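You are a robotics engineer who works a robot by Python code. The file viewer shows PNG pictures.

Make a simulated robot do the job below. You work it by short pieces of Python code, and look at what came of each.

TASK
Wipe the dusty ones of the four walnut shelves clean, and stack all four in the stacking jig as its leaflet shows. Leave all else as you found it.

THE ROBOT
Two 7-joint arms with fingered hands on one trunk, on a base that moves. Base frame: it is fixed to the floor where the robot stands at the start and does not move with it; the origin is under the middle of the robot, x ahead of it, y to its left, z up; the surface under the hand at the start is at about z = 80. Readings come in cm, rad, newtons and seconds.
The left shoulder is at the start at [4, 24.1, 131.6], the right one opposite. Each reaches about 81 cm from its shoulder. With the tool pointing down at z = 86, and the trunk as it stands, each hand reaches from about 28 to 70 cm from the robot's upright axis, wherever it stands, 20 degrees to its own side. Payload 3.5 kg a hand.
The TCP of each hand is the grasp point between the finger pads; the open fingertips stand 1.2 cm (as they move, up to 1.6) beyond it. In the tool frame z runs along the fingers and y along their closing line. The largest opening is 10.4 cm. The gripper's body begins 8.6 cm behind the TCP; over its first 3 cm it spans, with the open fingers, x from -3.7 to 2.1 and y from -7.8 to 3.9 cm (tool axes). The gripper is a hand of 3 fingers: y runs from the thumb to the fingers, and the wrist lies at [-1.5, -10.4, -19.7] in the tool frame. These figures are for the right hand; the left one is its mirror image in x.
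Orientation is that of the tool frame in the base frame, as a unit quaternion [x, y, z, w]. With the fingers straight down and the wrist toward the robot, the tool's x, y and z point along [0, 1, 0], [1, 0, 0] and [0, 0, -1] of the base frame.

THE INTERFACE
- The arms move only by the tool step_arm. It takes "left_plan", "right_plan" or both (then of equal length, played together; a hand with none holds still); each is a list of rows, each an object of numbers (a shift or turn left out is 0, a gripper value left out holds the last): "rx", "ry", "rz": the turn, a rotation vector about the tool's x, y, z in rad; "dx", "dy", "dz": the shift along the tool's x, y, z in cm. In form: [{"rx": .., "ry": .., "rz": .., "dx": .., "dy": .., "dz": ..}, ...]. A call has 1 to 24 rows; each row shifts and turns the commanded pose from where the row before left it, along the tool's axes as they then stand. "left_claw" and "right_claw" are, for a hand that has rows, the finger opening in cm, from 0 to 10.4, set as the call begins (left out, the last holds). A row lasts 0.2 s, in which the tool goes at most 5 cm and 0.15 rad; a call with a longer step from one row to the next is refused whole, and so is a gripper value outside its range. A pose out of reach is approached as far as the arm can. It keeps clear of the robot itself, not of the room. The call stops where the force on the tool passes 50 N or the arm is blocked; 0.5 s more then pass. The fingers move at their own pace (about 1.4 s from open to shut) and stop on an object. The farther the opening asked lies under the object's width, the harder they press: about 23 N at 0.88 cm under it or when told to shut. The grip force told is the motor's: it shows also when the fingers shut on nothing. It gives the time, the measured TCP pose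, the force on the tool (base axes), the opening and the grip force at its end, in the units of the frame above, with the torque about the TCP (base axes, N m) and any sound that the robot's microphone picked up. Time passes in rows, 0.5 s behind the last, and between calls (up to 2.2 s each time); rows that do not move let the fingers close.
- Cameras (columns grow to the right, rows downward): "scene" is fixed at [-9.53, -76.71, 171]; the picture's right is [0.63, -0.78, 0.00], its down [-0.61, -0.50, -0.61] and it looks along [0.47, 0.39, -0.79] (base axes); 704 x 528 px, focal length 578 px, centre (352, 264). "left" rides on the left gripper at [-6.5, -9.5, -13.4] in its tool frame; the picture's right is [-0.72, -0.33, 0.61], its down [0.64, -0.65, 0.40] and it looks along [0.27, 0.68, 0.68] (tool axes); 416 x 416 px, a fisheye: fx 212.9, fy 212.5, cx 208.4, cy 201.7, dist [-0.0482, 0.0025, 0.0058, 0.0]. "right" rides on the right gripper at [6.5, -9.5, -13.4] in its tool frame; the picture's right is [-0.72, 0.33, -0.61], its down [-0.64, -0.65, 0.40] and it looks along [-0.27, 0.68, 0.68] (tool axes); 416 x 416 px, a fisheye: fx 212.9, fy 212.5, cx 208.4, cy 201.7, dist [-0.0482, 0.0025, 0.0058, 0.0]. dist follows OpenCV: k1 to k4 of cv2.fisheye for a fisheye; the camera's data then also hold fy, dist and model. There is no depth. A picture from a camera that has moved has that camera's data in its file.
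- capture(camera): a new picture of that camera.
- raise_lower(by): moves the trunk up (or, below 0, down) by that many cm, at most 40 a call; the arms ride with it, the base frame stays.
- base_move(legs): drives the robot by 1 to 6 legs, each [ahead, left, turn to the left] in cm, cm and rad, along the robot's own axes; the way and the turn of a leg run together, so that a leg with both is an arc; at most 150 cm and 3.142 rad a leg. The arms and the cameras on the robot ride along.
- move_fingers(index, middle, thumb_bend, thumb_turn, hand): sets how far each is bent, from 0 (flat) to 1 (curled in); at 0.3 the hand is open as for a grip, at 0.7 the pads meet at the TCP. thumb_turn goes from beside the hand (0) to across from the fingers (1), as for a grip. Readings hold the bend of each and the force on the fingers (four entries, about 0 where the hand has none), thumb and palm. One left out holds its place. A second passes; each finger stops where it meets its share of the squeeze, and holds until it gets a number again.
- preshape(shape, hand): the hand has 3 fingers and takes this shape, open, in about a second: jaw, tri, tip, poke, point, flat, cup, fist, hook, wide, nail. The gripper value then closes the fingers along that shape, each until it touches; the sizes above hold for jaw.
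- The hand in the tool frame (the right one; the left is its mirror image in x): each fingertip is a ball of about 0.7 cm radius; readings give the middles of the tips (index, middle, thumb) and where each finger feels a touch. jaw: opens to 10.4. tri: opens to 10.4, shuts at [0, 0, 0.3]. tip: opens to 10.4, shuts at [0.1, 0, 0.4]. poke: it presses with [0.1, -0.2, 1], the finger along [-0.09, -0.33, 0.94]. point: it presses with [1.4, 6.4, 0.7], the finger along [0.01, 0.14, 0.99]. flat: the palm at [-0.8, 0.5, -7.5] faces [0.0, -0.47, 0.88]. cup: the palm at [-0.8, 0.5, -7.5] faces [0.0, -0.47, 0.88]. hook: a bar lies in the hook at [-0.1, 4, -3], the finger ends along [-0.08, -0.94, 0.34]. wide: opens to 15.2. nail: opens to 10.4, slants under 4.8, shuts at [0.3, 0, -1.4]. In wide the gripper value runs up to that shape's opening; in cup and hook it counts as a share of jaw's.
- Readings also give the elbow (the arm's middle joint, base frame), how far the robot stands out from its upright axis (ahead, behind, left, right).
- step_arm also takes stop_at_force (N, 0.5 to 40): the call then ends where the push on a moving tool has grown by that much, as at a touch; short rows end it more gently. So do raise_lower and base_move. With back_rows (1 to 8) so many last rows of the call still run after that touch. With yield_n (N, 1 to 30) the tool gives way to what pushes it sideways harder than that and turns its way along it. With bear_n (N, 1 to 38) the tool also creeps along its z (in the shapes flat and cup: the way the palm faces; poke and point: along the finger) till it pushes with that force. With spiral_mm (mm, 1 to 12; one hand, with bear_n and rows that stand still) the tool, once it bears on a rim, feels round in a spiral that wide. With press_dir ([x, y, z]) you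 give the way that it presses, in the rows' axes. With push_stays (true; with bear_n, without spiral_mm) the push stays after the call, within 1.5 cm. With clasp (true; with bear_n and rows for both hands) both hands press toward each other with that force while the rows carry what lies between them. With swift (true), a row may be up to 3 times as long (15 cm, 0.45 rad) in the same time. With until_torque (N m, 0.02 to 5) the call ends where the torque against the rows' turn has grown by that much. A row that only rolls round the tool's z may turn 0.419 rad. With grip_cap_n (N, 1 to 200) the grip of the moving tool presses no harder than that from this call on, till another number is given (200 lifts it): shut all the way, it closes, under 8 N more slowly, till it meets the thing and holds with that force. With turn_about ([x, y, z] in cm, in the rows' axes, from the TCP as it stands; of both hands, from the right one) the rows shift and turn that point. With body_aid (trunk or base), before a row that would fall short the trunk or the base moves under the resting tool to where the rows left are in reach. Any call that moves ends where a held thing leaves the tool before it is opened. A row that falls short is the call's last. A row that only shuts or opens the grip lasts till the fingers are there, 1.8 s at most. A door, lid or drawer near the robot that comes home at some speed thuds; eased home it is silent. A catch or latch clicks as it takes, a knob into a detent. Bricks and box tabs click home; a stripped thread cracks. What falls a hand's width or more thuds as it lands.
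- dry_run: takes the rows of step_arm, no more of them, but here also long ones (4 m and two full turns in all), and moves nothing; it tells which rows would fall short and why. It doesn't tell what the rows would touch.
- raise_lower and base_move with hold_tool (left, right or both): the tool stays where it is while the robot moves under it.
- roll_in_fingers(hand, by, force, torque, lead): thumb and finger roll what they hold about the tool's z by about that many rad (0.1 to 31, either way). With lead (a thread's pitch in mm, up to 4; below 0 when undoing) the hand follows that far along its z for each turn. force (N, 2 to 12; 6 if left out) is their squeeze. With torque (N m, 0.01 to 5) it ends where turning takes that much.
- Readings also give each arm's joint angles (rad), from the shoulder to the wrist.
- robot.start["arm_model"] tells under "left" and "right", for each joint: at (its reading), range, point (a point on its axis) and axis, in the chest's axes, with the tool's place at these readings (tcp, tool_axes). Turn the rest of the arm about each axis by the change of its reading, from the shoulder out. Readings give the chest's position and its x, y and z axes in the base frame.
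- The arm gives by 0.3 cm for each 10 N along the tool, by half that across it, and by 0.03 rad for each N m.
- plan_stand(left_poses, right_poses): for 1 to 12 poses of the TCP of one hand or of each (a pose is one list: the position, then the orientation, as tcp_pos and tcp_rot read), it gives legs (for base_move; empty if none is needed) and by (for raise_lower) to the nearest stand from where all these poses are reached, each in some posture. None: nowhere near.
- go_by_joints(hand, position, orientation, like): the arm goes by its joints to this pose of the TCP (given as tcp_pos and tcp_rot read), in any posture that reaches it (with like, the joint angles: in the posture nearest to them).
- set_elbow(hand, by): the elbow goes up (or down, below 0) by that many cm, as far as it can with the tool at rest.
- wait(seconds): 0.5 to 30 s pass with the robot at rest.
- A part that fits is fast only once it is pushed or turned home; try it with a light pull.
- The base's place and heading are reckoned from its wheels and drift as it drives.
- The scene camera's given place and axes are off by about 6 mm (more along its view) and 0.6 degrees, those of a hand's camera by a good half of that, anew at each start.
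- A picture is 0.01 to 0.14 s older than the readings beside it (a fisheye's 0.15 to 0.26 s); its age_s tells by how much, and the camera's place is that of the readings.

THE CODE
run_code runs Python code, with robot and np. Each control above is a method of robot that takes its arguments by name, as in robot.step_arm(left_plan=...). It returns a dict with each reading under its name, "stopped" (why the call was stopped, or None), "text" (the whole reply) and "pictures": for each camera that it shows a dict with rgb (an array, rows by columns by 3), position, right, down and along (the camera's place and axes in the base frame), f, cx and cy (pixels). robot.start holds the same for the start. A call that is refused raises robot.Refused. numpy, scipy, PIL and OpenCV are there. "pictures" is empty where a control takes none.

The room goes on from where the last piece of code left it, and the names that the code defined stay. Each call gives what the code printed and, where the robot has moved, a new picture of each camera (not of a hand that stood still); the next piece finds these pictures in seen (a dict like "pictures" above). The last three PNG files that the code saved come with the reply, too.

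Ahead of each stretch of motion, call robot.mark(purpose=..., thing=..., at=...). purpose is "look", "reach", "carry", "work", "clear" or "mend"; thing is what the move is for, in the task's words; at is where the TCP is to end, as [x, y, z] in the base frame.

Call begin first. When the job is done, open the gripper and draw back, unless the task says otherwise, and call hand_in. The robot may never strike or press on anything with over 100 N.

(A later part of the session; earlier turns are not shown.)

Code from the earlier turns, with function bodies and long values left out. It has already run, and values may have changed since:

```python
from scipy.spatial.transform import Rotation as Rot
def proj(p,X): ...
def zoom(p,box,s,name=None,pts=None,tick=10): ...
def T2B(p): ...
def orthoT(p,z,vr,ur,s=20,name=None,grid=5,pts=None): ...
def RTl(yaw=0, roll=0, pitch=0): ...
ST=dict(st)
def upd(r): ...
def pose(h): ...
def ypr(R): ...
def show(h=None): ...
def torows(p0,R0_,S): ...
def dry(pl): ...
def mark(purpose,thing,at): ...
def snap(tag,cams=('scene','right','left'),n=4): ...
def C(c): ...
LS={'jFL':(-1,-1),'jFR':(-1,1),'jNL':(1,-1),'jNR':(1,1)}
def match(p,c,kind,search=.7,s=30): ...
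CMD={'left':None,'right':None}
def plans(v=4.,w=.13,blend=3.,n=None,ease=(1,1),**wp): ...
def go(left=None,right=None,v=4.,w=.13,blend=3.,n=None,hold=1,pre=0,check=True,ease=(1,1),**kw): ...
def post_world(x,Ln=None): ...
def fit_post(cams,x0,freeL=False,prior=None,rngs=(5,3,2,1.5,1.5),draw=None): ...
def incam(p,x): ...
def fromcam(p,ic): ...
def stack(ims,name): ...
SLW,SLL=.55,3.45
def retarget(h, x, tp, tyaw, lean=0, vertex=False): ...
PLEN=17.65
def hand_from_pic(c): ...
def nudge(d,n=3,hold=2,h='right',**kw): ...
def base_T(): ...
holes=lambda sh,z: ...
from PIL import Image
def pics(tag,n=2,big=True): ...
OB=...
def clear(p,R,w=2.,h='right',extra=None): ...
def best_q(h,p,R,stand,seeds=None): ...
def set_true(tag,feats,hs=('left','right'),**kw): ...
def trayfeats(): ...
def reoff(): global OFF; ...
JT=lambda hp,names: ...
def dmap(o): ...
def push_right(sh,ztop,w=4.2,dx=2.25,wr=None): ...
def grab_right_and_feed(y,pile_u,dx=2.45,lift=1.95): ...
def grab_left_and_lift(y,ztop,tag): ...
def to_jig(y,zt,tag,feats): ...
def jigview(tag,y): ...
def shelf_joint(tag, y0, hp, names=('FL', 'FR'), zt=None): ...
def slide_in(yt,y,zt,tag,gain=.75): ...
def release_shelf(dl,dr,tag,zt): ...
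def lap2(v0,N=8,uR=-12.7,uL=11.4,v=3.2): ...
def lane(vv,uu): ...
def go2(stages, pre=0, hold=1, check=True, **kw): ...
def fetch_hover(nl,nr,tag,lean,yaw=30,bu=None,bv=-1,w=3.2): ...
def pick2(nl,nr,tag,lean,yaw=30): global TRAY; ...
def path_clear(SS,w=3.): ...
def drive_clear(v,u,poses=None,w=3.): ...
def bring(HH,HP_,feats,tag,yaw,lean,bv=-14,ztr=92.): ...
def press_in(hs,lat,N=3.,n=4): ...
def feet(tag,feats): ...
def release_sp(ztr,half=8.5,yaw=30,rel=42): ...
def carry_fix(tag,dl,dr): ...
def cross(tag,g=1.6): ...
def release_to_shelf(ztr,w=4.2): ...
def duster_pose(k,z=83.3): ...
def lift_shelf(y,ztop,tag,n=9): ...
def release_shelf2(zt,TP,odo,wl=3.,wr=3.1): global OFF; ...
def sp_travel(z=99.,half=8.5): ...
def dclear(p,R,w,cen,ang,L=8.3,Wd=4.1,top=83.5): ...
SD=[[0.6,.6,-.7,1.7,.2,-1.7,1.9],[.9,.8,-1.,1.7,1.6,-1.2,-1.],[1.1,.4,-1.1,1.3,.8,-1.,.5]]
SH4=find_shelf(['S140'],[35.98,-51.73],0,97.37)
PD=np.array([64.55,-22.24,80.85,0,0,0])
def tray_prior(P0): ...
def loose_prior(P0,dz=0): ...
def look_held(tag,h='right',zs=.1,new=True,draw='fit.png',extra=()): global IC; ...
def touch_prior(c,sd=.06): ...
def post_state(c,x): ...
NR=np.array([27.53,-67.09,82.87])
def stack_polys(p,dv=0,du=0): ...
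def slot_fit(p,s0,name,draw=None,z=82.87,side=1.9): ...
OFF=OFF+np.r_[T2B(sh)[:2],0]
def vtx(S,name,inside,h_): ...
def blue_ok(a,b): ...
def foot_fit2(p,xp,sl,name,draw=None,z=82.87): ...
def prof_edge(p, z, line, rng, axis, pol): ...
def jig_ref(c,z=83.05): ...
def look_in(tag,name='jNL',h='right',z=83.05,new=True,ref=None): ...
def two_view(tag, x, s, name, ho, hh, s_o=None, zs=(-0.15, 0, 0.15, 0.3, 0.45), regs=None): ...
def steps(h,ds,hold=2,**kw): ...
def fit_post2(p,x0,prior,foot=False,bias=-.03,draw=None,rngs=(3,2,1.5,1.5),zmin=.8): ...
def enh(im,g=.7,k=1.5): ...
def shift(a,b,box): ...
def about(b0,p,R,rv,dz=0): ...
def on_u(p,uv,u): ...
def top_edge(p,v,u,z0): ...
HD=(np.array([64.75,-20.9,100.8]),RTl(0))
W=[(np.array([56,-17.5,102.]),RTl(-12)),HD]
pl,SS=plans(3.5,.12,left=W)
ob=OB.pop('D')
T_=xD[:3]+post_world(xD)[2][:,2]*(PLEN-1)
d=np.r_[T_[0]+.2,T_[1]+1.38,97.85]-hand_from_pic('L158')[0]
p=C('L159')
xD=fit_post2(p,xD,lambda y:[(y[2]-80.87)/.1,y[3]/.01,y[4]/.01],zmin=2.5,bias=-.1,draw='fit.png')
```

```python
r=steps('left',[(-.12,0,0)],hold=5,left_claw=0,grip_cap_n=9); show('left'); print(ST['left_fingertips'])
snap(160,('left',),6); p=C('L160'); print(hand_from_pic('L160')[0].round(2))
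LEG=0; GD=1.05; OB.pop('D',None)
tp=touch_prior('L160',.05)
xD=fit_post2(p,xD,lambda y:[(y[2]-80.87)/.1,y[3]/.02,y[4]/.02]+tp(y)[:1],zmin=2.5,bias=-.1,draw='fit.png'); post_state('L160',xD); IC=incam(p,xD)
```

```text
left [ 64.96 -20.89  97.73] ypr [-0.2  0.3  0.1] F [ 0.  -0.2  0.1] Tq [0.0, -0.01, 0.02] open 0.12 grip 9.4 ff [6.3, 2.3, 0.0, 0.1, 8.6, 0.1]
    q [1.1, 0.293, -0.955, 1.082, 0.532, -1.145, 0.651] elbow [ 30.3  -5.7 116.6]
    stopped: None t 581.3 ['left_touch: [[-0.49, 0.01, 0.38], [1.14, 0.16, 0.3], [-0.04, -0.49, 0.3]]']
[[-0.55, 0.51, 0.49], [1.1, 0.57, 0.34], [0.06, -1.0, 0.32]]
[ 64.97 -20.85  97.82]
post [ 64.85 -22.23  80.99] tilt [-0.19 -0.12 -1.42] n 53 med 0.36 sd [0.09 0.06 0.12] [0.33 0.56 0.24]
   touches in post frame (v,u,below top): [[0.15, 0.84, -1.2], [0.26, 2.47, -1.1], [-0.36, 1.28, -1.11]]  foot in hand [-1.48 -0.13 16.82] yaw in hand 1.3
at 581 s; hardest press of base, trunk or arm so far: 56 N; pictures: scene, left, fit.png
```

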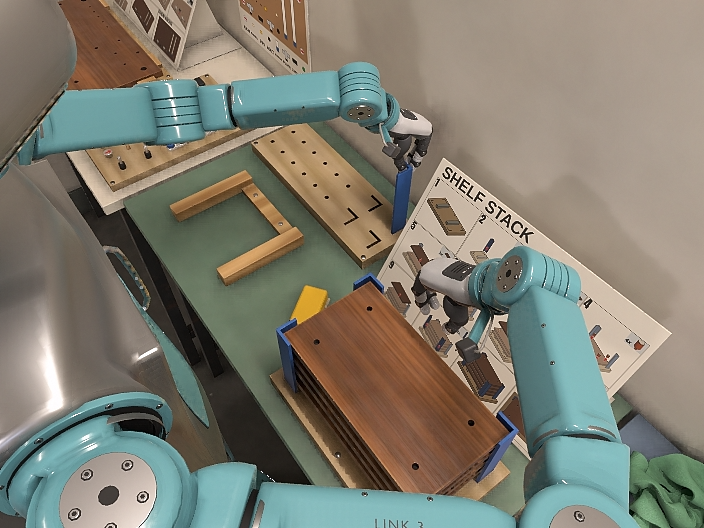

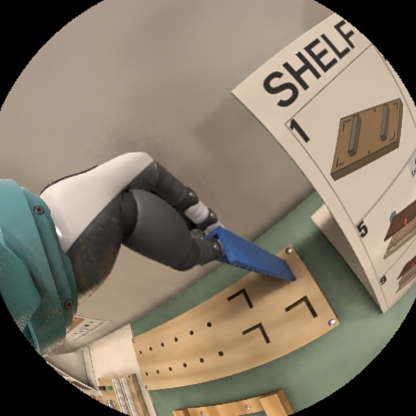

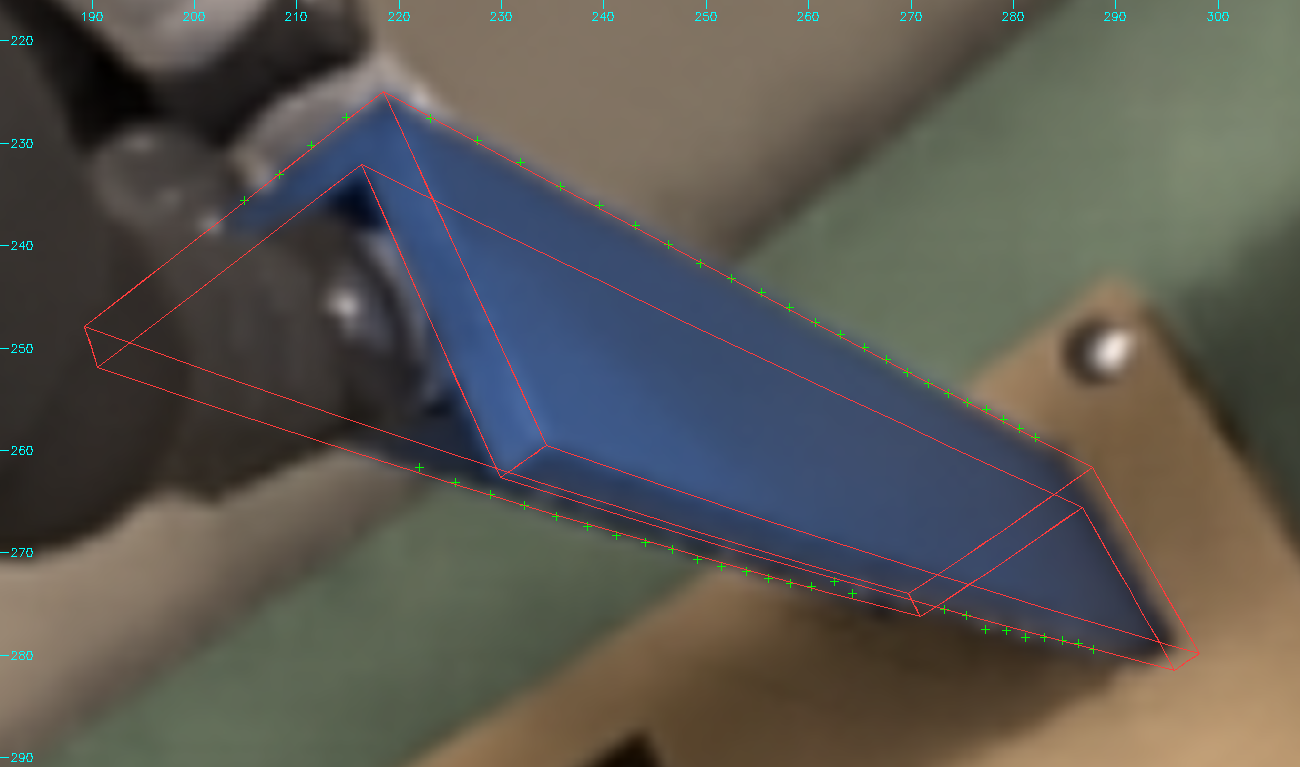

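```python
CMD['left']=CMD['right']=None
p0,R0=pose('left'); b,_=base_T(); E=np.array([b[0]+43.3,b[1]+11.,102.3])
st=[dict(left=[(p0+[0,0,3.2],R0)],n=5,ease=(1,0)),dict(left=[(p0+[-1.5,-.2,4.4],R0),(E,RTl(-88))],v=3,w=.125,ease=(1,1))]
P_,A=go2(st,check='only'); print(len(A['left']),dry(P_)); A['right']=[pose('right')]*len(A['left']); path_clear(A,1.)
print(np.array([a[0] for a in A['left']]).round(1))
for bv,bu in ((-21,-83),(-21,-81),(-20,-81)):
    o=[]
    for P2,R_ in ((np.array([28.9,-67.25,98.6]),RTl(-90)),(np.array([27.2,-69,101.3]),Rot.from_rotvec(np.radians(8)*np.array([1,-1,0])/2**.5).as_matrix()@RTl(-90))):
        b_=best_q('left',P2,R_,(bv,bu,0,-2),seeds=SD); o.append(None if b_ is None else round(float(b_[1]),2))
    print(bv,bu,o)
```

```text
21 every row is in reach
left fingertips at the last pose, as now bent (base frame): [[35.3, -32.8, 102.0], [36.9, -33.2, 102.1], [36.2, -31.4, 102.1]]
left min clearance (1.99, 'wall') row 0 [ 65.  -20.9  98. ]
right min clearance (3.73, 'stack') row 0 [ 46.  -49.7 102.2]
hand-hand 15.66
[[ 65.  -20.9  98. ]
 [ 65.  -20.9  98.6]
 [ 65.  -20.9  99.4]
 [ 65.  -20.9 100.2]
 [ 65.  -20.9 100.9]
 [ 64.1 -21.  101.6]
 [ 62.2 -21.4 102.1]
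 [ 61.4 -21.5 102.1]
 [ 60.1 -21.8 102.2]
 [ 58.5 -22.1 102.2]
 [ 56.9 -22.5 102.2]
 [ 55.4 -22.8 102.2]
 [ 53.8 -23.2 102.2]
 [ 52.2 -23.5 102.2]
 [ 50.6 -23.8 102.2]
 [ 49.  -24.2 102.2]
 [ 47.5 -24.5 102.3]
 [ 45.9 -24.9 102.3]
 [ 44.3 -25.2 102.3]
 [ 43.3 -25.4 102.3]
 [ 42.7 -25.5 102.3]]
-21 -83 [0.8, 0.82]
-21 -81 [0.82, 0.83]
-20 -81 [0.84, 0.83]
at 581 s; hardest press of base, trunk or arm so far: 56 N; pictures: scene
```

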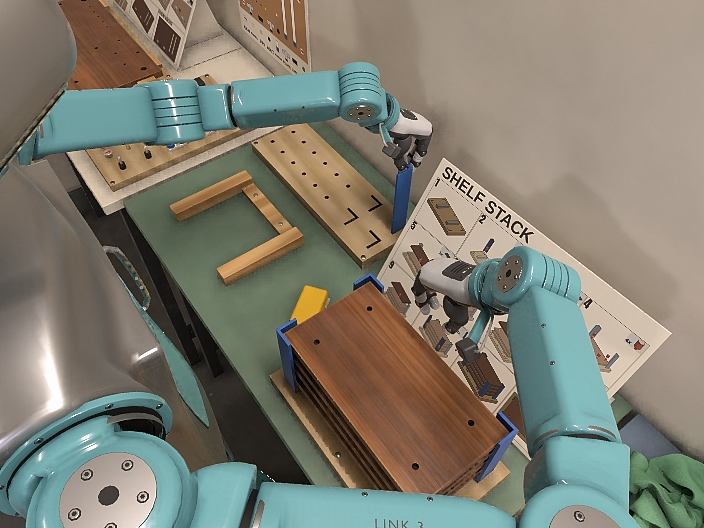

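```python
mark('carry','front post',(28.9,-67.25,98.7))
N=22; zs=np.array([.3,.9,1.7,2.5,3.3,3.9,4.3,4.5]+[E[2]-p0[2]]*(N-8))
wv=np.r_[np.zeros(4),.1,.35,.65,.9,np.ones(N-12),.85,.6,.35,.12]; tt=np.cumsum(wv)/wv.sum()
rv=Rot.from_matrix(RTl(-88)@R0.T).as_rotvec()
S=[(np.r_[p0[:2]+(E-p0)[:2]*t,p0[2]+z],Rot.from_rotvec(rv*t).as_matrix()@R0) for t,z in zip(tt,zs)]
pl={'left_plan':torows(p0,R0,S)}; t=dry(pl); print(t); assert 'every row' in t
r=upd(robot.step_arm(left_plan=pl['left_plan']+[{'dx':0.}])); show('left')
x=look_held(161,'left')
```

```text
every row is in reach
left fingertips at the last pose, as now bent (base frame): [[35.3, -32.8, 102.0], [36.9, -33.2, 102.1], [36.2, -31.4, 102.1]]
left [ 42.8  -25.43 102.31] ypr [-87.8  -0.5   0. ] F [ 0.2  0.4 -0.9] Tq [0.01, 0.01, 0.0] open 0.0 grip 9.4 ff [5.8, 2.3, 0.0, 0.0, 8.1, 0.1]
    q [0.993, 0.668, -0.953, 1.782, 1.497, -1.307, -0.634] elbow [ 24.9   4.6 116.4]
    stopped: None t 586.1 ['left_touch: [[-0.57, -0.04, 0.44], [1.15, 0.22, 0.32], [0.0, -0.54, 0.36]]']
post [ 41.18 -24.68  85.44] tilt v,u,yaw [  2.12   0.25 -90.46] L 17.65 bias [0.03] n [44] med 0.26 sd [0.05 0.05 0.09] [0.22 0.21 0.18]
   touches in post frame (v,u,below top): [[0.23, 0.83, -1.16], [0.41, 2.56, -1.04], [-0.3, 1.37, -1.1]]  foot in hand [-1.32 -0.94 16.91] yaw in hand 2.7
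at 586 s; hardest press of base, trunk or arm so far: 56 N; pictures: scene, left, fit.png
```

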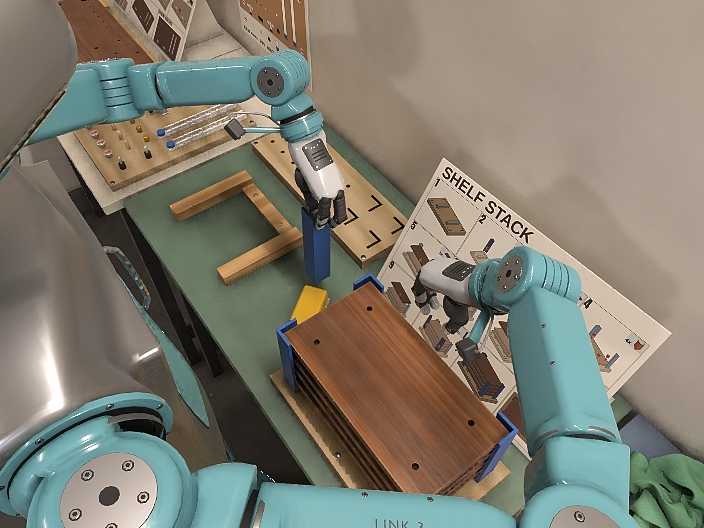

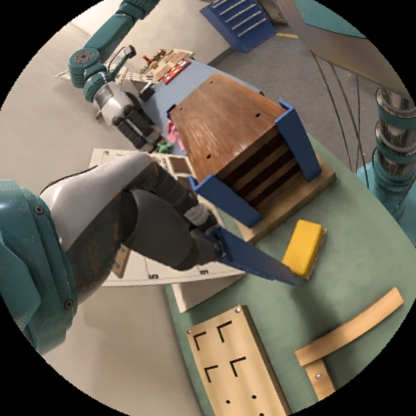

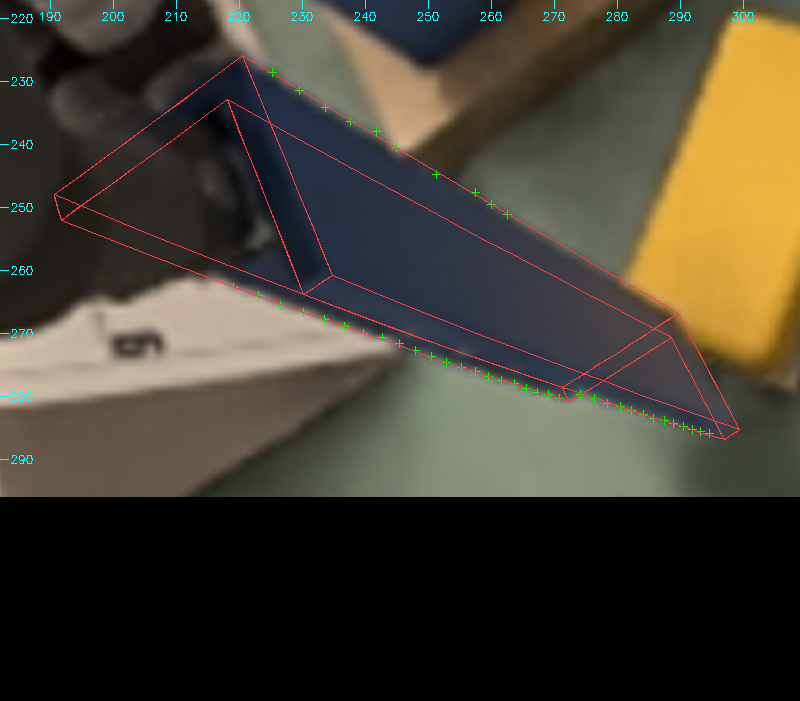

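```python
b,hd=base_T(); W1=np.array([-20.6,-39.5]); W2=np.array([-20.6,-82.6])
ps={h:pose(h) for h in ('left','right')}
for a,c in ((b,W1),(W1,W2)):
    path_clear({h:[(p+np.r_[a+(c-a)*t-b,0],R) for t in np.linspace(0,1,30)] for h,(p,R) in ps.items()},1.)
du=W2[1]-b[1]; legs=[]
for a,c in ((b,W1),(W1,W2)):
    d=(c-a)*[1,1.016]; d=Rot.from_euler('z',-hd,degrees=True).apply(np.r_[d,0]); legs.append([float(d[0]),float(d[1]),0.])
print(legs)
r=upd(robot.base_move(legs=legs)); CMD['left']=CMD['right']=None; OFF=OFF+np.r_[T2B([0,-.016*du,0])[:2],0]
print(base_T(),r['stopped']); show()
pics(162,8)
x=look_held(162,'left',new=False,draw=None)
```

```text
left min clearance (6.55, 'NL') row 25 [ 25.5 -28.  102.3]
right min clearance (3.5, 'stack') row 2 [ 44.6 -50.  102.2]
hand-hand 15.77
left min clearance (3.98, 'NL') row 5 [ 22.8 -35.8 102.3]
right min clearance (3.68, 'stack') row 0 [ 25.9 -52.7 102.2]
hand-hand 15.77
[[-20.044885596759794, -2.974204660355514, 0.0], [-0.10065261447579128, -43.78948432227992, 0.0]]
(array([-20.57569138, -82.38520178]), np.float64(0.3035847069685443)) None
left [ 22.62 -71.27 102.43] ypr [-87.4  -0.2   0.1] F [ 0.1  1.2 -0.7] Tq [-0.04, 0.02, -0.01] open 0.0 grip 9.1 ff [5.9, 2.4, 0.0, 0.1, 8.3, 0.0]
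    q [0.988, 0.672, -0.949, 1.785, 1.496, -1.3, -0.637] elbow [  4.6 -41.  116.2]
right [ 25.9  -95.48 102.13] ypr [89.3 -2.2  0.7] F [0.1 0.8 0.4] Tq [0.01, 0.01, 0.03] open 2.51 grip 0.1 ff [0.0, 0.0, 0.1, 0.0, 0.0, 0.0]
    q [1.482, 0.798, -1.616, 1.667, 1.913, -0.916, -0.874] elbow [   6.9 -125.8  125.8]
    stopped: None t 590.1 ['left_touch: [[-0.59, 0.01, 0.45], [1.08, 0.09, 0.34], [-0.06, -0.51, 0.3]]']
post [ 21.07 -70.54  85.62] tilt v,u,yaw [  2.14   0.51 -90.2 ] L 17.65 bias [-0.03] n [60] med 0.34 sd [0.03 0.05 0.06] [0.2  0.11 0.2 ]
   touches in post frame (v,u,below top): [[0.15, 0.79, -1.17], [0.15, 2.46, -1.04], [-0.4, 1.29, -1.04]]  foot in hand [-1.47 -0.89 16.9 ] yaw in hand 2.7
at 590 s; hardest press of base, trunk or arm so far: 56 N; pictures: scene, right, left, s.png, h.png
```

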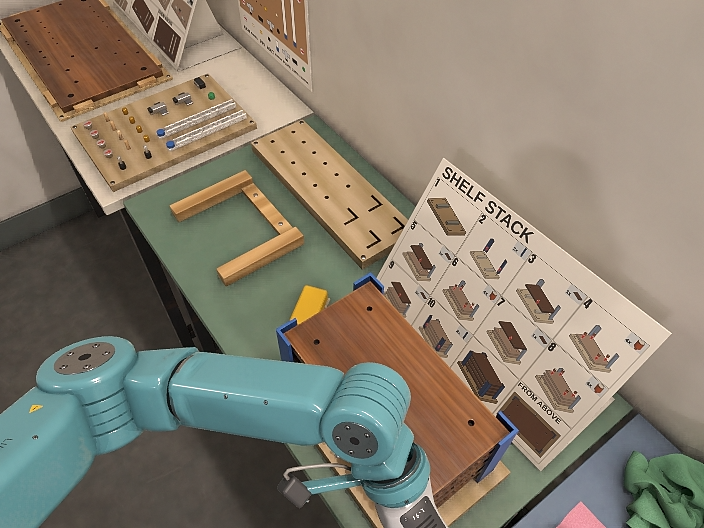

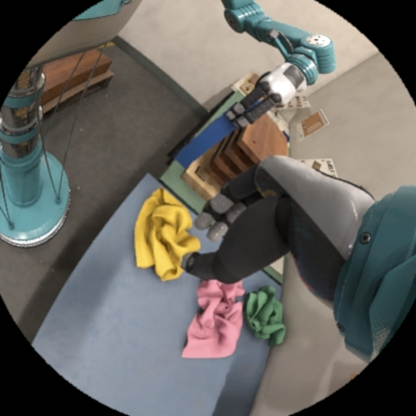

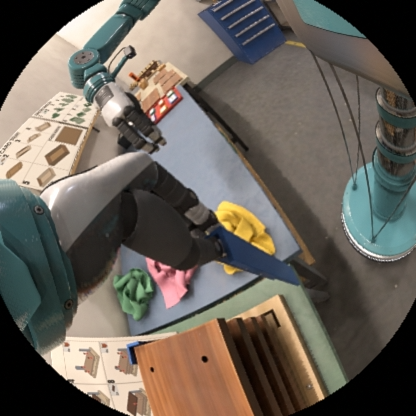

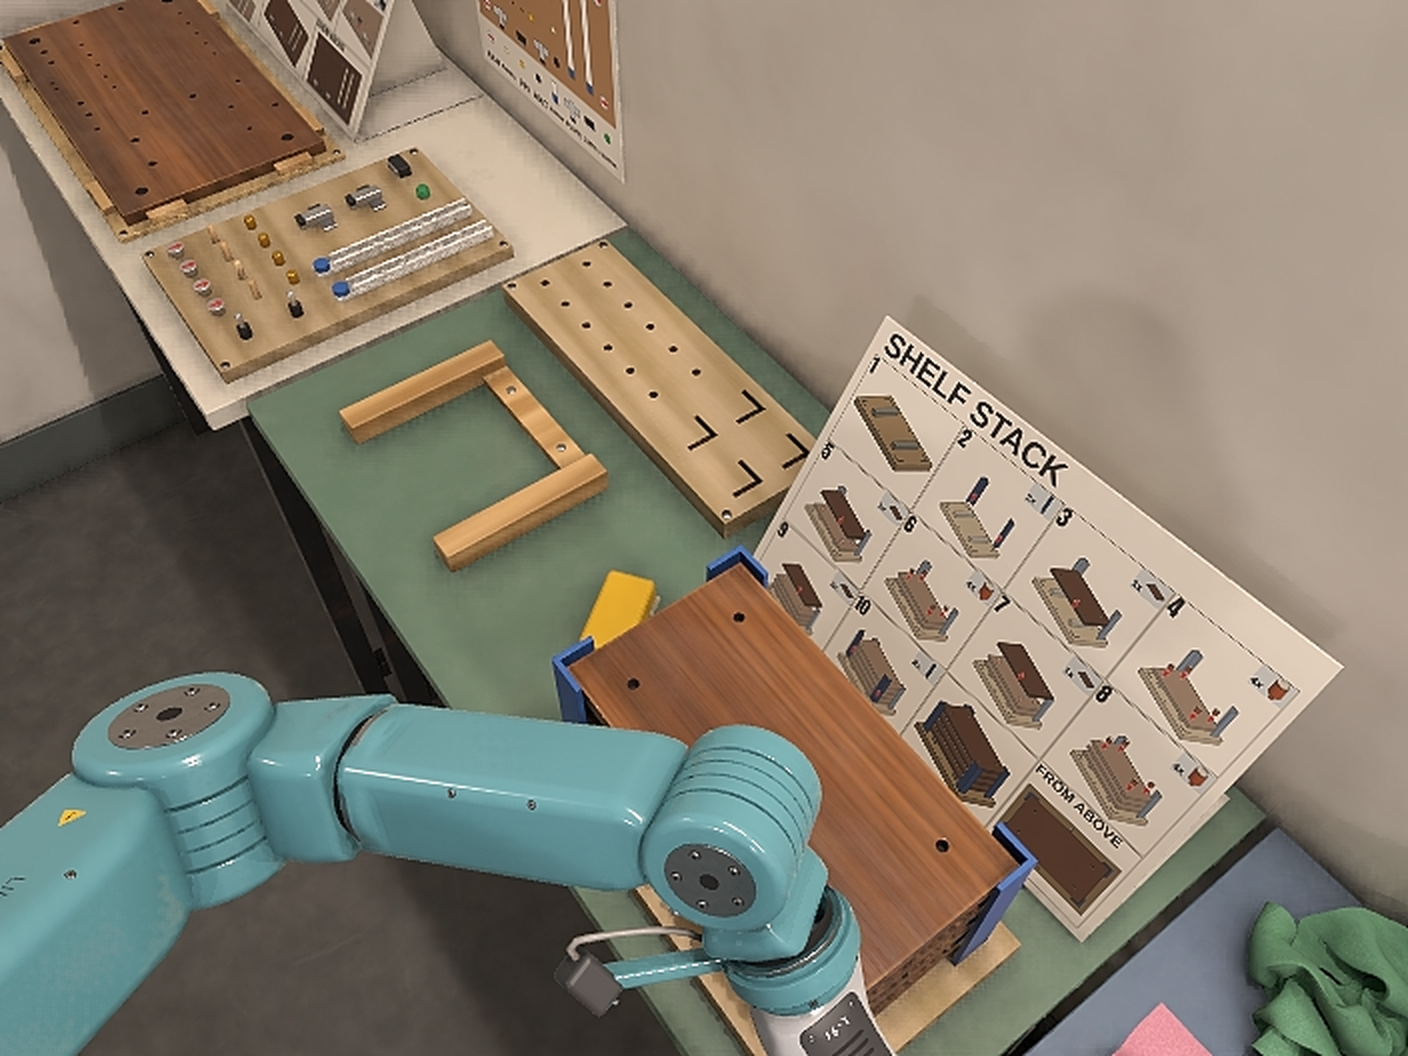

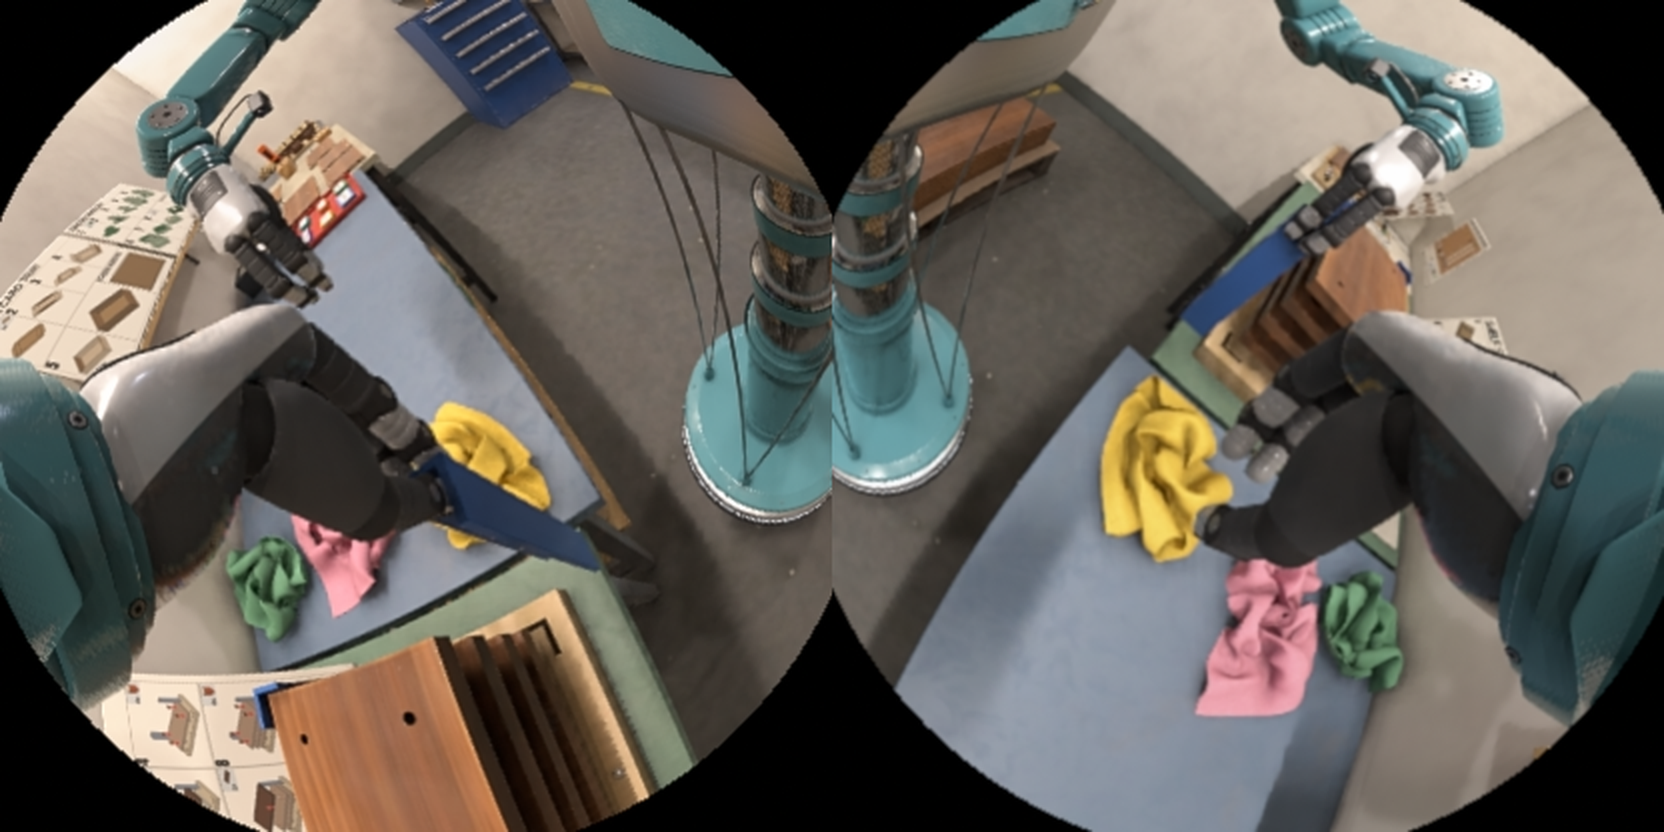

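```python
p=C('L162')
for z in (97.4,97.6,97.8):
    for n,X,k in holes(SH4,z):
        uv=proj(p,T2B(X))
        if np.hypot(*(uv-[208,202]))<200:
            q,sc=match(p,X,'hole',2.); print(z,n,(q-X).round(2),round(sc,2))
a=orthoT(p,83.05,(23,35),(-72,-60),60,None,1); b_=orthoT(C('R162'),82.9,(23,35),(-72,-60),60,None,1); Image.fromarray(np.hstack([a,b_])).save('a.png')
```

```text
97.4 FR [0.21 0.45 0.  ] 0.97
97.4 NR [0.07 0.49 0.  ] 0.99
97.6 FR [-0.07  0.45  0.  ] 0.97
97.6 NR [-0.1  0.5  0. ] 0.99
97.8 FR [-0.34  0.46  0.  ] 0.97
97.8 NR [-0.27  0.51  0.  ] 0.99
at 590 s; hardest press of base, trunk or arm so far: 56 N; pictures: a.png
```

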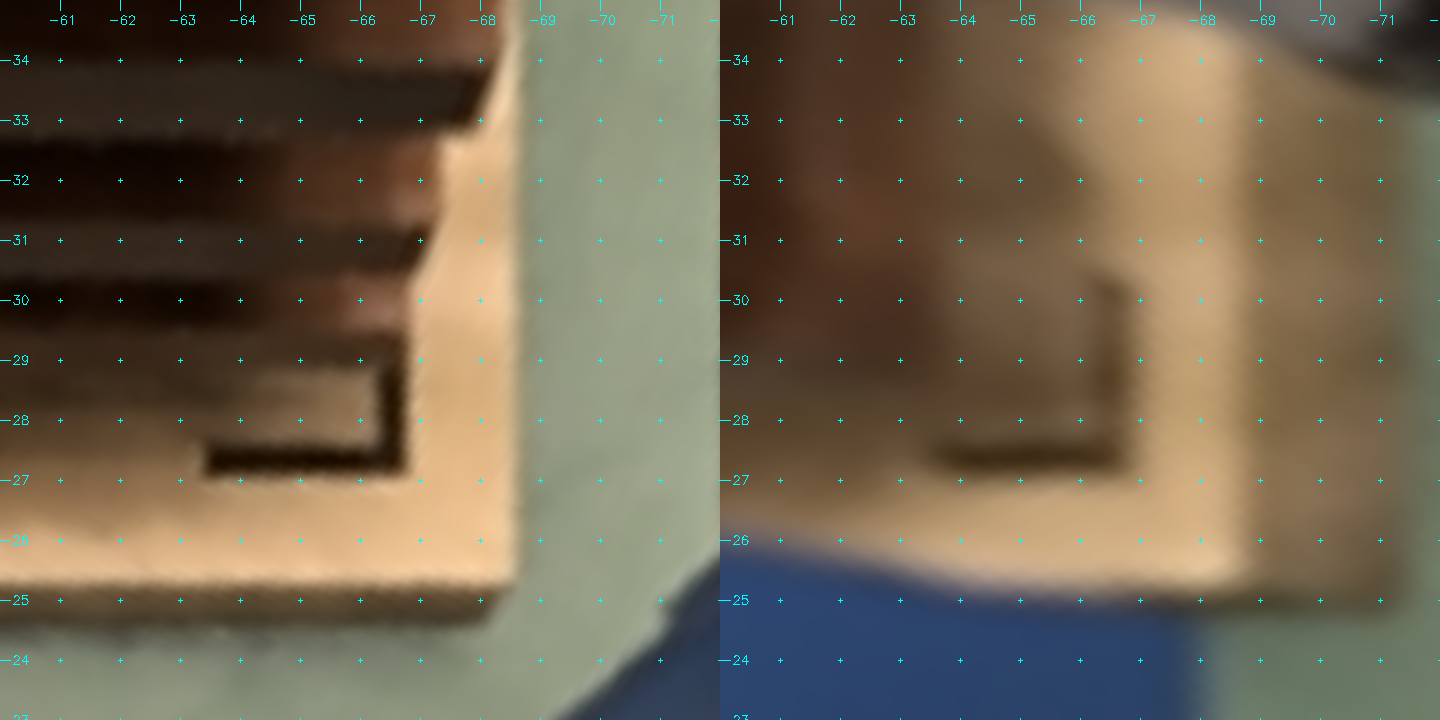

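```python
ZJ=83.15; dr=[]
s=slot_fit(p,np.array([27.3,-66.5,ZJ]),'jNR',dr,z=ZJ,side=1.3); stack(dr,'o1.png')
def jig_refR(c,z=83.15,s0=None):
    s0=NR if s0 is None else s0; p=C(c)
    return np.array([prof_edge(p,z,(s0[1]-.8,s0[1]+3.),(s0[0]-2.7,s0[0]-1.4),0,1),prof_edge(p,z,(s0[0]-1.6,s0[0]+.1),(s0[1]-2.8,s0[1]-1.3),1,1)])
JO=s[:2]-jig_refR('L162',ZJ,s); print(JO)
sh=np.r_[(NR-s)[:2],0]; print(sh); OFF=OFF+np.r_[T2B(sh)[:2],0]; x[:3]+=sh
CMD['left']=None
# lean toward the outer corner in the post's own frame
tg=retarget('left',x,vtx(NR,'jNR',.12,1.1),-90,8,True)
print(tg[0].round(2),ypr(tg[1]).round(1))
pl,SS=plans(1.2,.05,n=8,left=[tg]); print(dry(pl)); SS['right']=[pose('right')]*8; path_clear(SS,1.)
p0,R0=pose('left'); b,t,Rm=post_world(x)
for P_,R_ in SS['left']:
    B_=(b-p0)@R0@R_.T+P_; print(B_[[0,1,3,5]].round(2).tolist())
print(((t-p0)@R0@R_.T+P_)[0].round(2))
```

```text
slot [ 27.307 -66.486] -0.36 rms 6.23
[2.0700575 2.0673591]
[ 0.22262557 -0.60440228  0.        ]
[ 27.31 -68.8  101.1 ] [-87.5   6.1  -3.1]
every row is in reach
left fingertips at the last pose, as now bent (base frame): [[9.6, -71.1, 100.5], [11.3, -71.6, 100.7], [10.4, -69.8, 100.8]]
left min clearance (2.74, 'stack') row 7 [ 27.3 -68.8 101.1]
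right min clearance (26.5, 'stack') row 0 [ 26.1 -96.1 102.1]
hand-hand 15.85
[[21.49, -71.09, 85.51], [24.82, -71.1, 85.51], [21.91, -70.67, 85.53], [21.5, -67.76, 85.65]]
[[22.3, -70.56, 85.33], [25.63, -70.57, 85.37], [22.72, -70.14, 85.35], [22.31, -67.23, 85.49]]
[[23.32, -69.89, 85.1], [26.65, -69.9, 85.19], [23.74, -69.48, 85.13], [23.32, -66.57, 85.29]]
[[24.33, -69.23, 84.88], [27.66, -69.24, 85.03], [24.75, -68.81, 84.92], [24.33, -65.91, 85.11]]
[[25.35, -68.57, 84.66], [28.67, -68.58, 84.87], [25.77, -68.15, 84.72], [25.34, -65.25, 84.92]]
[[26.36, -67.91, 84.45], [29.68, -67.92, 84.72], [26.78, -67.49, 84.52], [26.35, -64.59, 84.75]]
[[27.04, -67.47, 84.32], [30.35, -67.48, 84.63], [27.45, -67.05, 84.4], [27.02, -64.15, 84.63]]
[[27.38, -67.24, 84.25], [30.69, -67.26, 84.58], [27.79, -66.83, 84.33], [27.36, -63.93, 84.58]]
[ 25.64 -68.98 101.73]
at 590 s; hardest press of base, trunk or arm so far: 56 N; pictures: scene, o1.png
```

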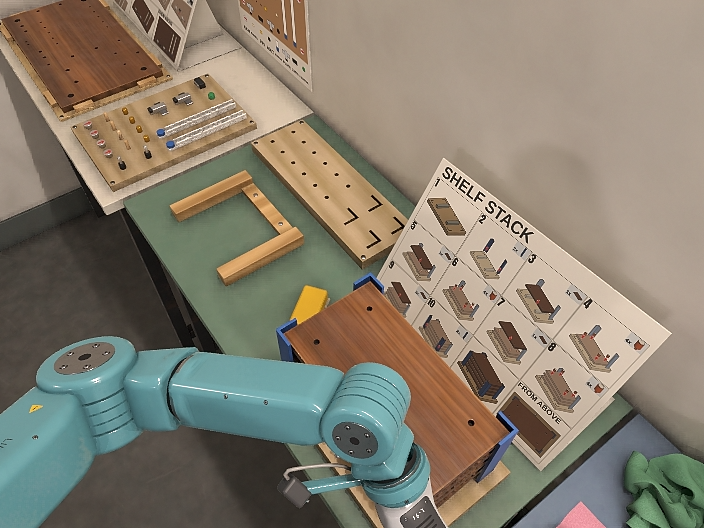

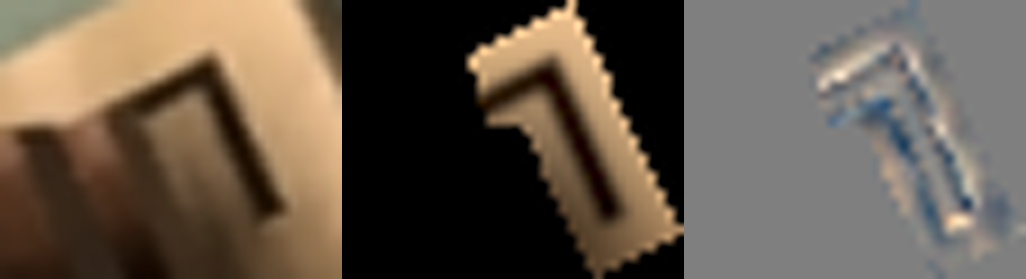

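```python
r=go(left=[tg],n=8,hold=2); show('left')
snap(163,('left','right'),10)
x=look_held(163,'left',new=False)
p=C('L163'); dr=[]
s=np.r_[jig_refR('L163')+JO,ZJ]; b=post_world(x)[0]
print('slot by edges',s.round(2),'inside',((b[0]-s)[:2]*LS['jNR']+SLW/2).round(2),(b[[0,1,5],2]-ZJ).round(2))
xf,s2=foot_fit2(p,x,s,'jNR',dr,z=ZJ); b=post_world(xf)[0]; print('local inside',((b[0]-s2)[:2]*LS['jNR']+SLW/2).round(2)); stack(dr,'o1.png')
e1,e2=prof_edge(p,ZJ,(-67.5,-65),(25,26.1),0,1),prof_edge(p,ZJ,(-58,-55.5),(25,26.1),0,1); print('jig yaw',np.degrees(-(e2-e1)/9.5))
a=orthoT(p,ZJ,(24,33),(-71,-62),80,None,1); b_=zoom(C('R163'),(180,155,220,195),18); Image.fromarray(np.hstack([a,b_])).save('a.png')
for z in (97.5,97.7):
    for n,X,k in holes(SH4,z):
        uv=proj(p,T2B(X))
        if np.hypot(*(uv-[208,202]))<200:
            q,sc=match(p,X,'hole',2.); print(z,n,(q-X).round(2),round(sc,2))
```

```text
left [ 27.31 -68.87 100.9 ] ypr [-87.7   6.2  -2.7] F [ 0.3  0.8 -1.3] Tq [-0.02, 0.01, 0.01] open 0.0 grip 9.4 ff [6.0, 2.3, 0.1, 0.1, 8.2, 0.0]
    q [1.009, 0.674, -0.953, 1.669, 1.44, -1.281, -0.789] elbow [  5.2 -41.9 116.4]
    stopped: None t 592.7 ['left_touch: [[-0.57, -0.1, 0.39], [1.06, 0.13, 0.47], [-0.08, -0.47, 0.27]]']
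post [ 27.37 -67.39  84.08] tilt v,u,yaw [  4.89  -5.12 -88.35] L 17.65 bias [1.01] n [54] med 0.36 sd [0.04 0.06 0.06] [0.23 0.12 0.25]
   touches in post frame (v,u,below top): [[-0.06, 0.84, -1.12], [0.15, 2.47, -1.17], [-0.44, 1.32, -1.0]]  foot in hand [-1.64 -0.6  16.9 ] yaw in hand 0.9
slot by edges [ 27.47 -67.13  83.15] inside [-0.03 -0.21] [0.89 1.19 1.17]
foot [ 27.49  -67.289] z 84.08 yaw -90.09 slot [ 27.42 -67.12] foot-slot [ 0.07  -0.169] rms 3.225
local inside [ 0.14 -0.1 ]
jig yaw -0.11902090141139825
97.5 FR [ 0.02 -0.26  0.  ] 0.97
97.5 NR [ 0.01 -0.24  0.  ] 0.99
97.7 FR [-0.25 -0.23  0.  ] 0.97
97.7 NR [-0.14 -0.2   0.  ] 0.99
at 593 s; hardest press of base, trunk or arm so far: 56 N; pictures: scene, left, fit.png, o1.png, a.png
```

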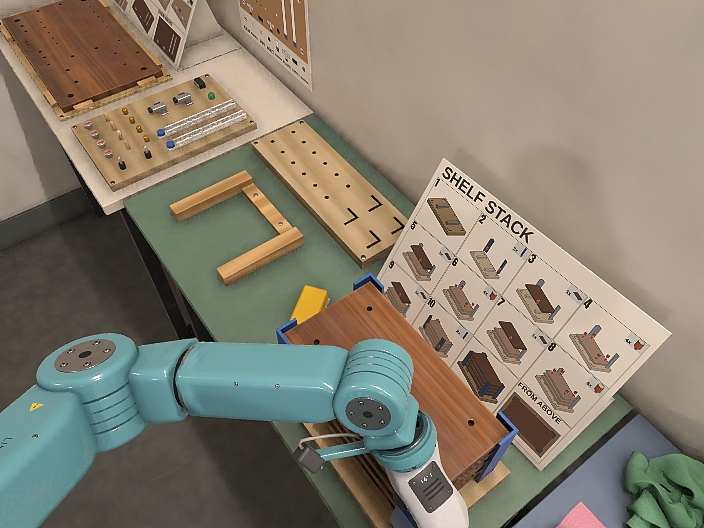

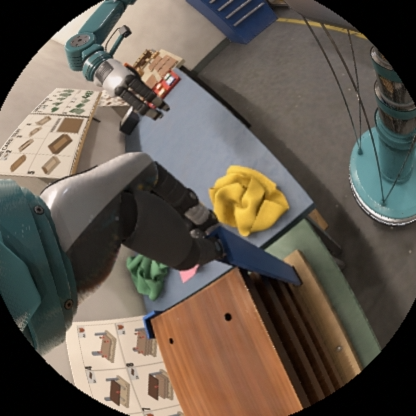

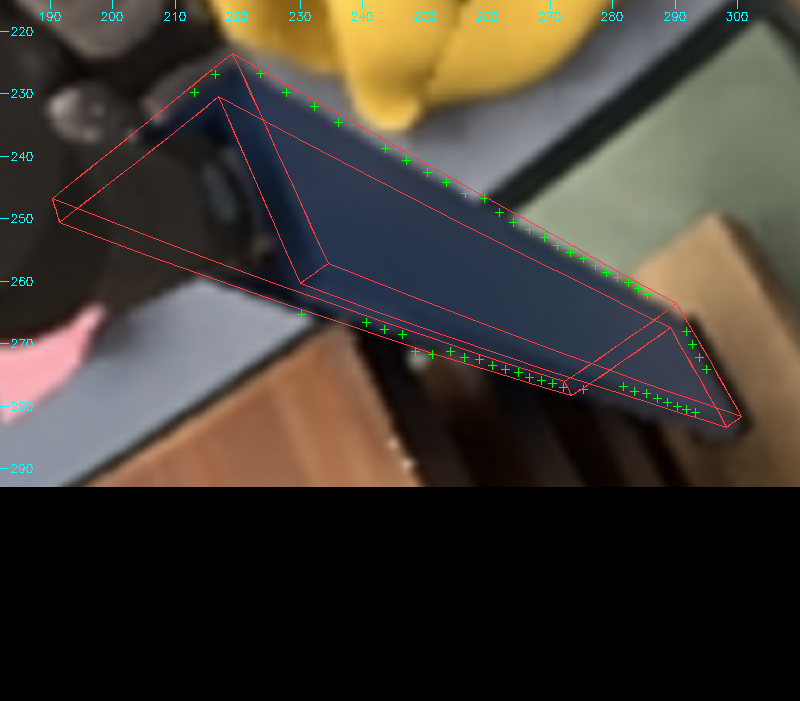

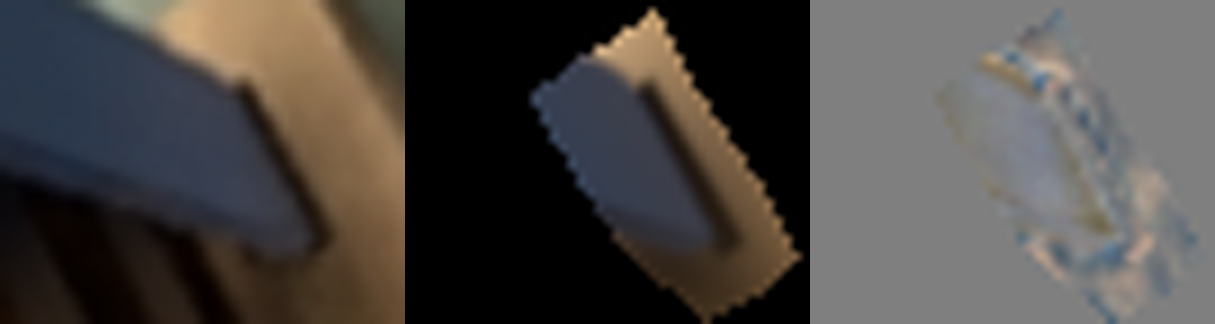

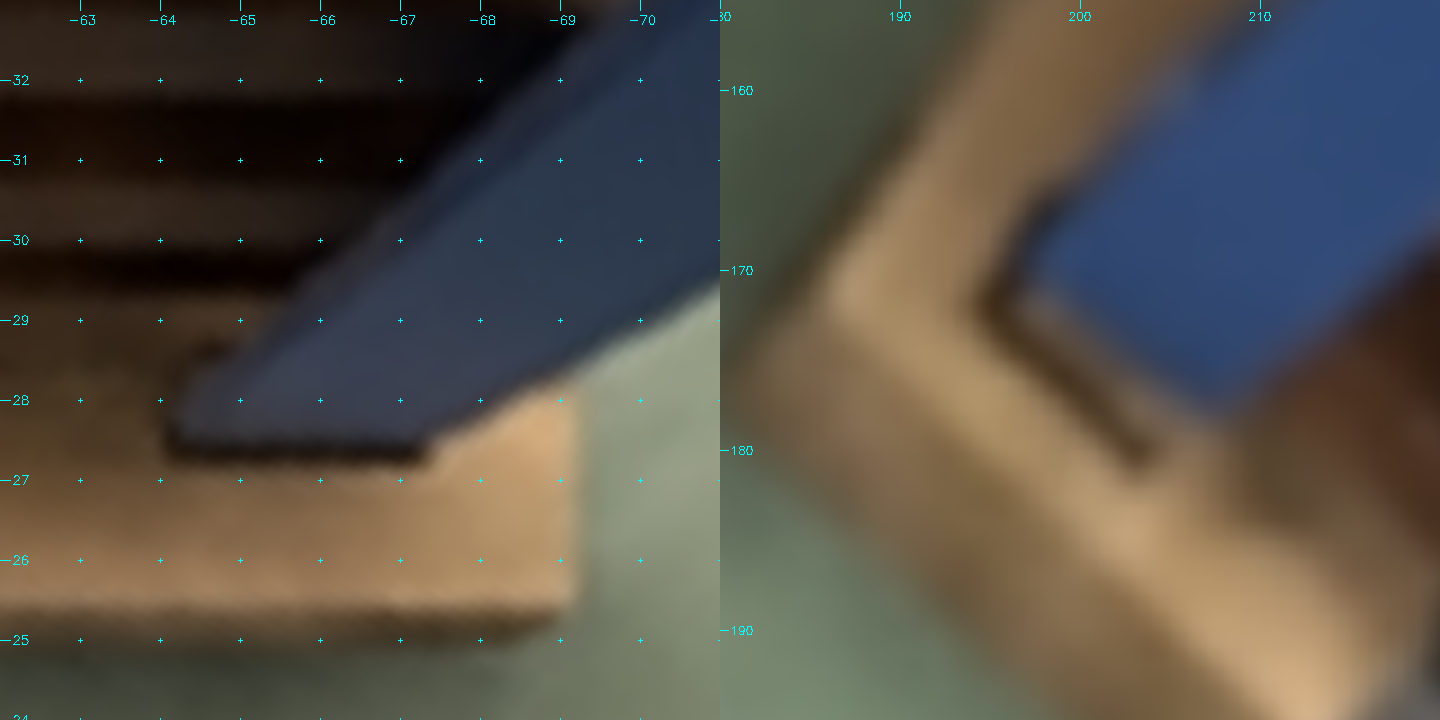

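```python
def blue_ok(a,b):
    ib=lambda c:c[2]>c[0]*1.12 and c[2]>c[1]*1.05 and c[2]>33
    return ib(a) and (not ib(b) or b[0]>a[0]+35)
p2=C('L162'); x2=np.r_[21.07,-70.54,85.62,np.radians([2.14,.51,-90.2])]; tp=touch_prior('L162',.07)
x2=fit_post2(p2,x2,tp,foot=True,draw='o2.png'); post_state('L162',x2); IC=incam(p2,x2); IC0=IC
x0=fromcam(p,IC); tp=touch_prior('L163',.07)
x=fit_post2(p,x0,lambda y:[(y[2]-x0[2])/.04]+tp(y),foot=True,draw='fit.png',rngs=(2.5,2,1.5,1.2)); post_state('L163',x)
for zj in (83.0,83.15):
    s=np.r_[jig_refR('L163',zj)+JO,zj]; b=post_world(x)[0]
    print('slot by edges',s.round(2),'inside',((b[0]-s)[:2]*LS['jNR']+SLW/2).round(2),(b[[0,1,5],2]-zj).round(2))
    dr=[]; xf,s2=foot_fit2(p,x,s,'jNR',dr,z=zj); b=post_world(xf)[0]; print('local inside',((b[0]-s2)[:2]*LS['jNR']+SLW/2).round(2)); stack(dr,'o1.png')
```

```text
post [ 21.07 -70.54  85.64] tilt [  1.97   0.44 -90.07] n 65 med 0.36 sd [0.02 0.02 0.06] [0.18 0.1  0.19]
   touches in post frame (v,u,below top): [[0.2, 0.81, -1.19], [0.2, 2.48, -1.07], [-0.35, 1.32, -1.06]]  foot in hand [-1.47 -0.89 16.88] yaw in hand 2.6
post [ 27.47 -67.27  84.14] tilt [  4.74  -5.43 -89.99] n 53 med 0.53 sd [0.02 0.03 0.04] [0.16 0.09 0.27]
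   touches in post frame (v,u,below top): [[0.09, 0.82, -1.17], [0.25, 2.46, -1.23], [-0.31, 1.29, -1.06]]  foot in hand [-1.53 -0.72 16.85] yaw in hand 2.5
slot by edges [ 27.51 -67.17  83.  ] inside [ 0.03 -0.04] [1.1  1.42 1.38]
foot [ 27.472 -67.275] z 84.14 yaw -90.21 slot [ 27.46  -67.171] foot-slot [ 0.012 -0.104] rms 3.193
local inside [ 0.08 -0.04]
slot by edges [ 27.47 -67.13  83.15] inside [ 0.07 -0.08] [0.95 1.27 1.23]
foot [ 27.472 -67.271] z 84.14 yaw -90.2 slot [ 27.415 -67.123] foot-slot [ 0.057 -0.148] rms 3.235
local inside [ 0.12 -0.08]
at 593 s; hardest press of base, trunk or arm so far: 56 N; pictures: o2.png, fit.png, o1.png
```

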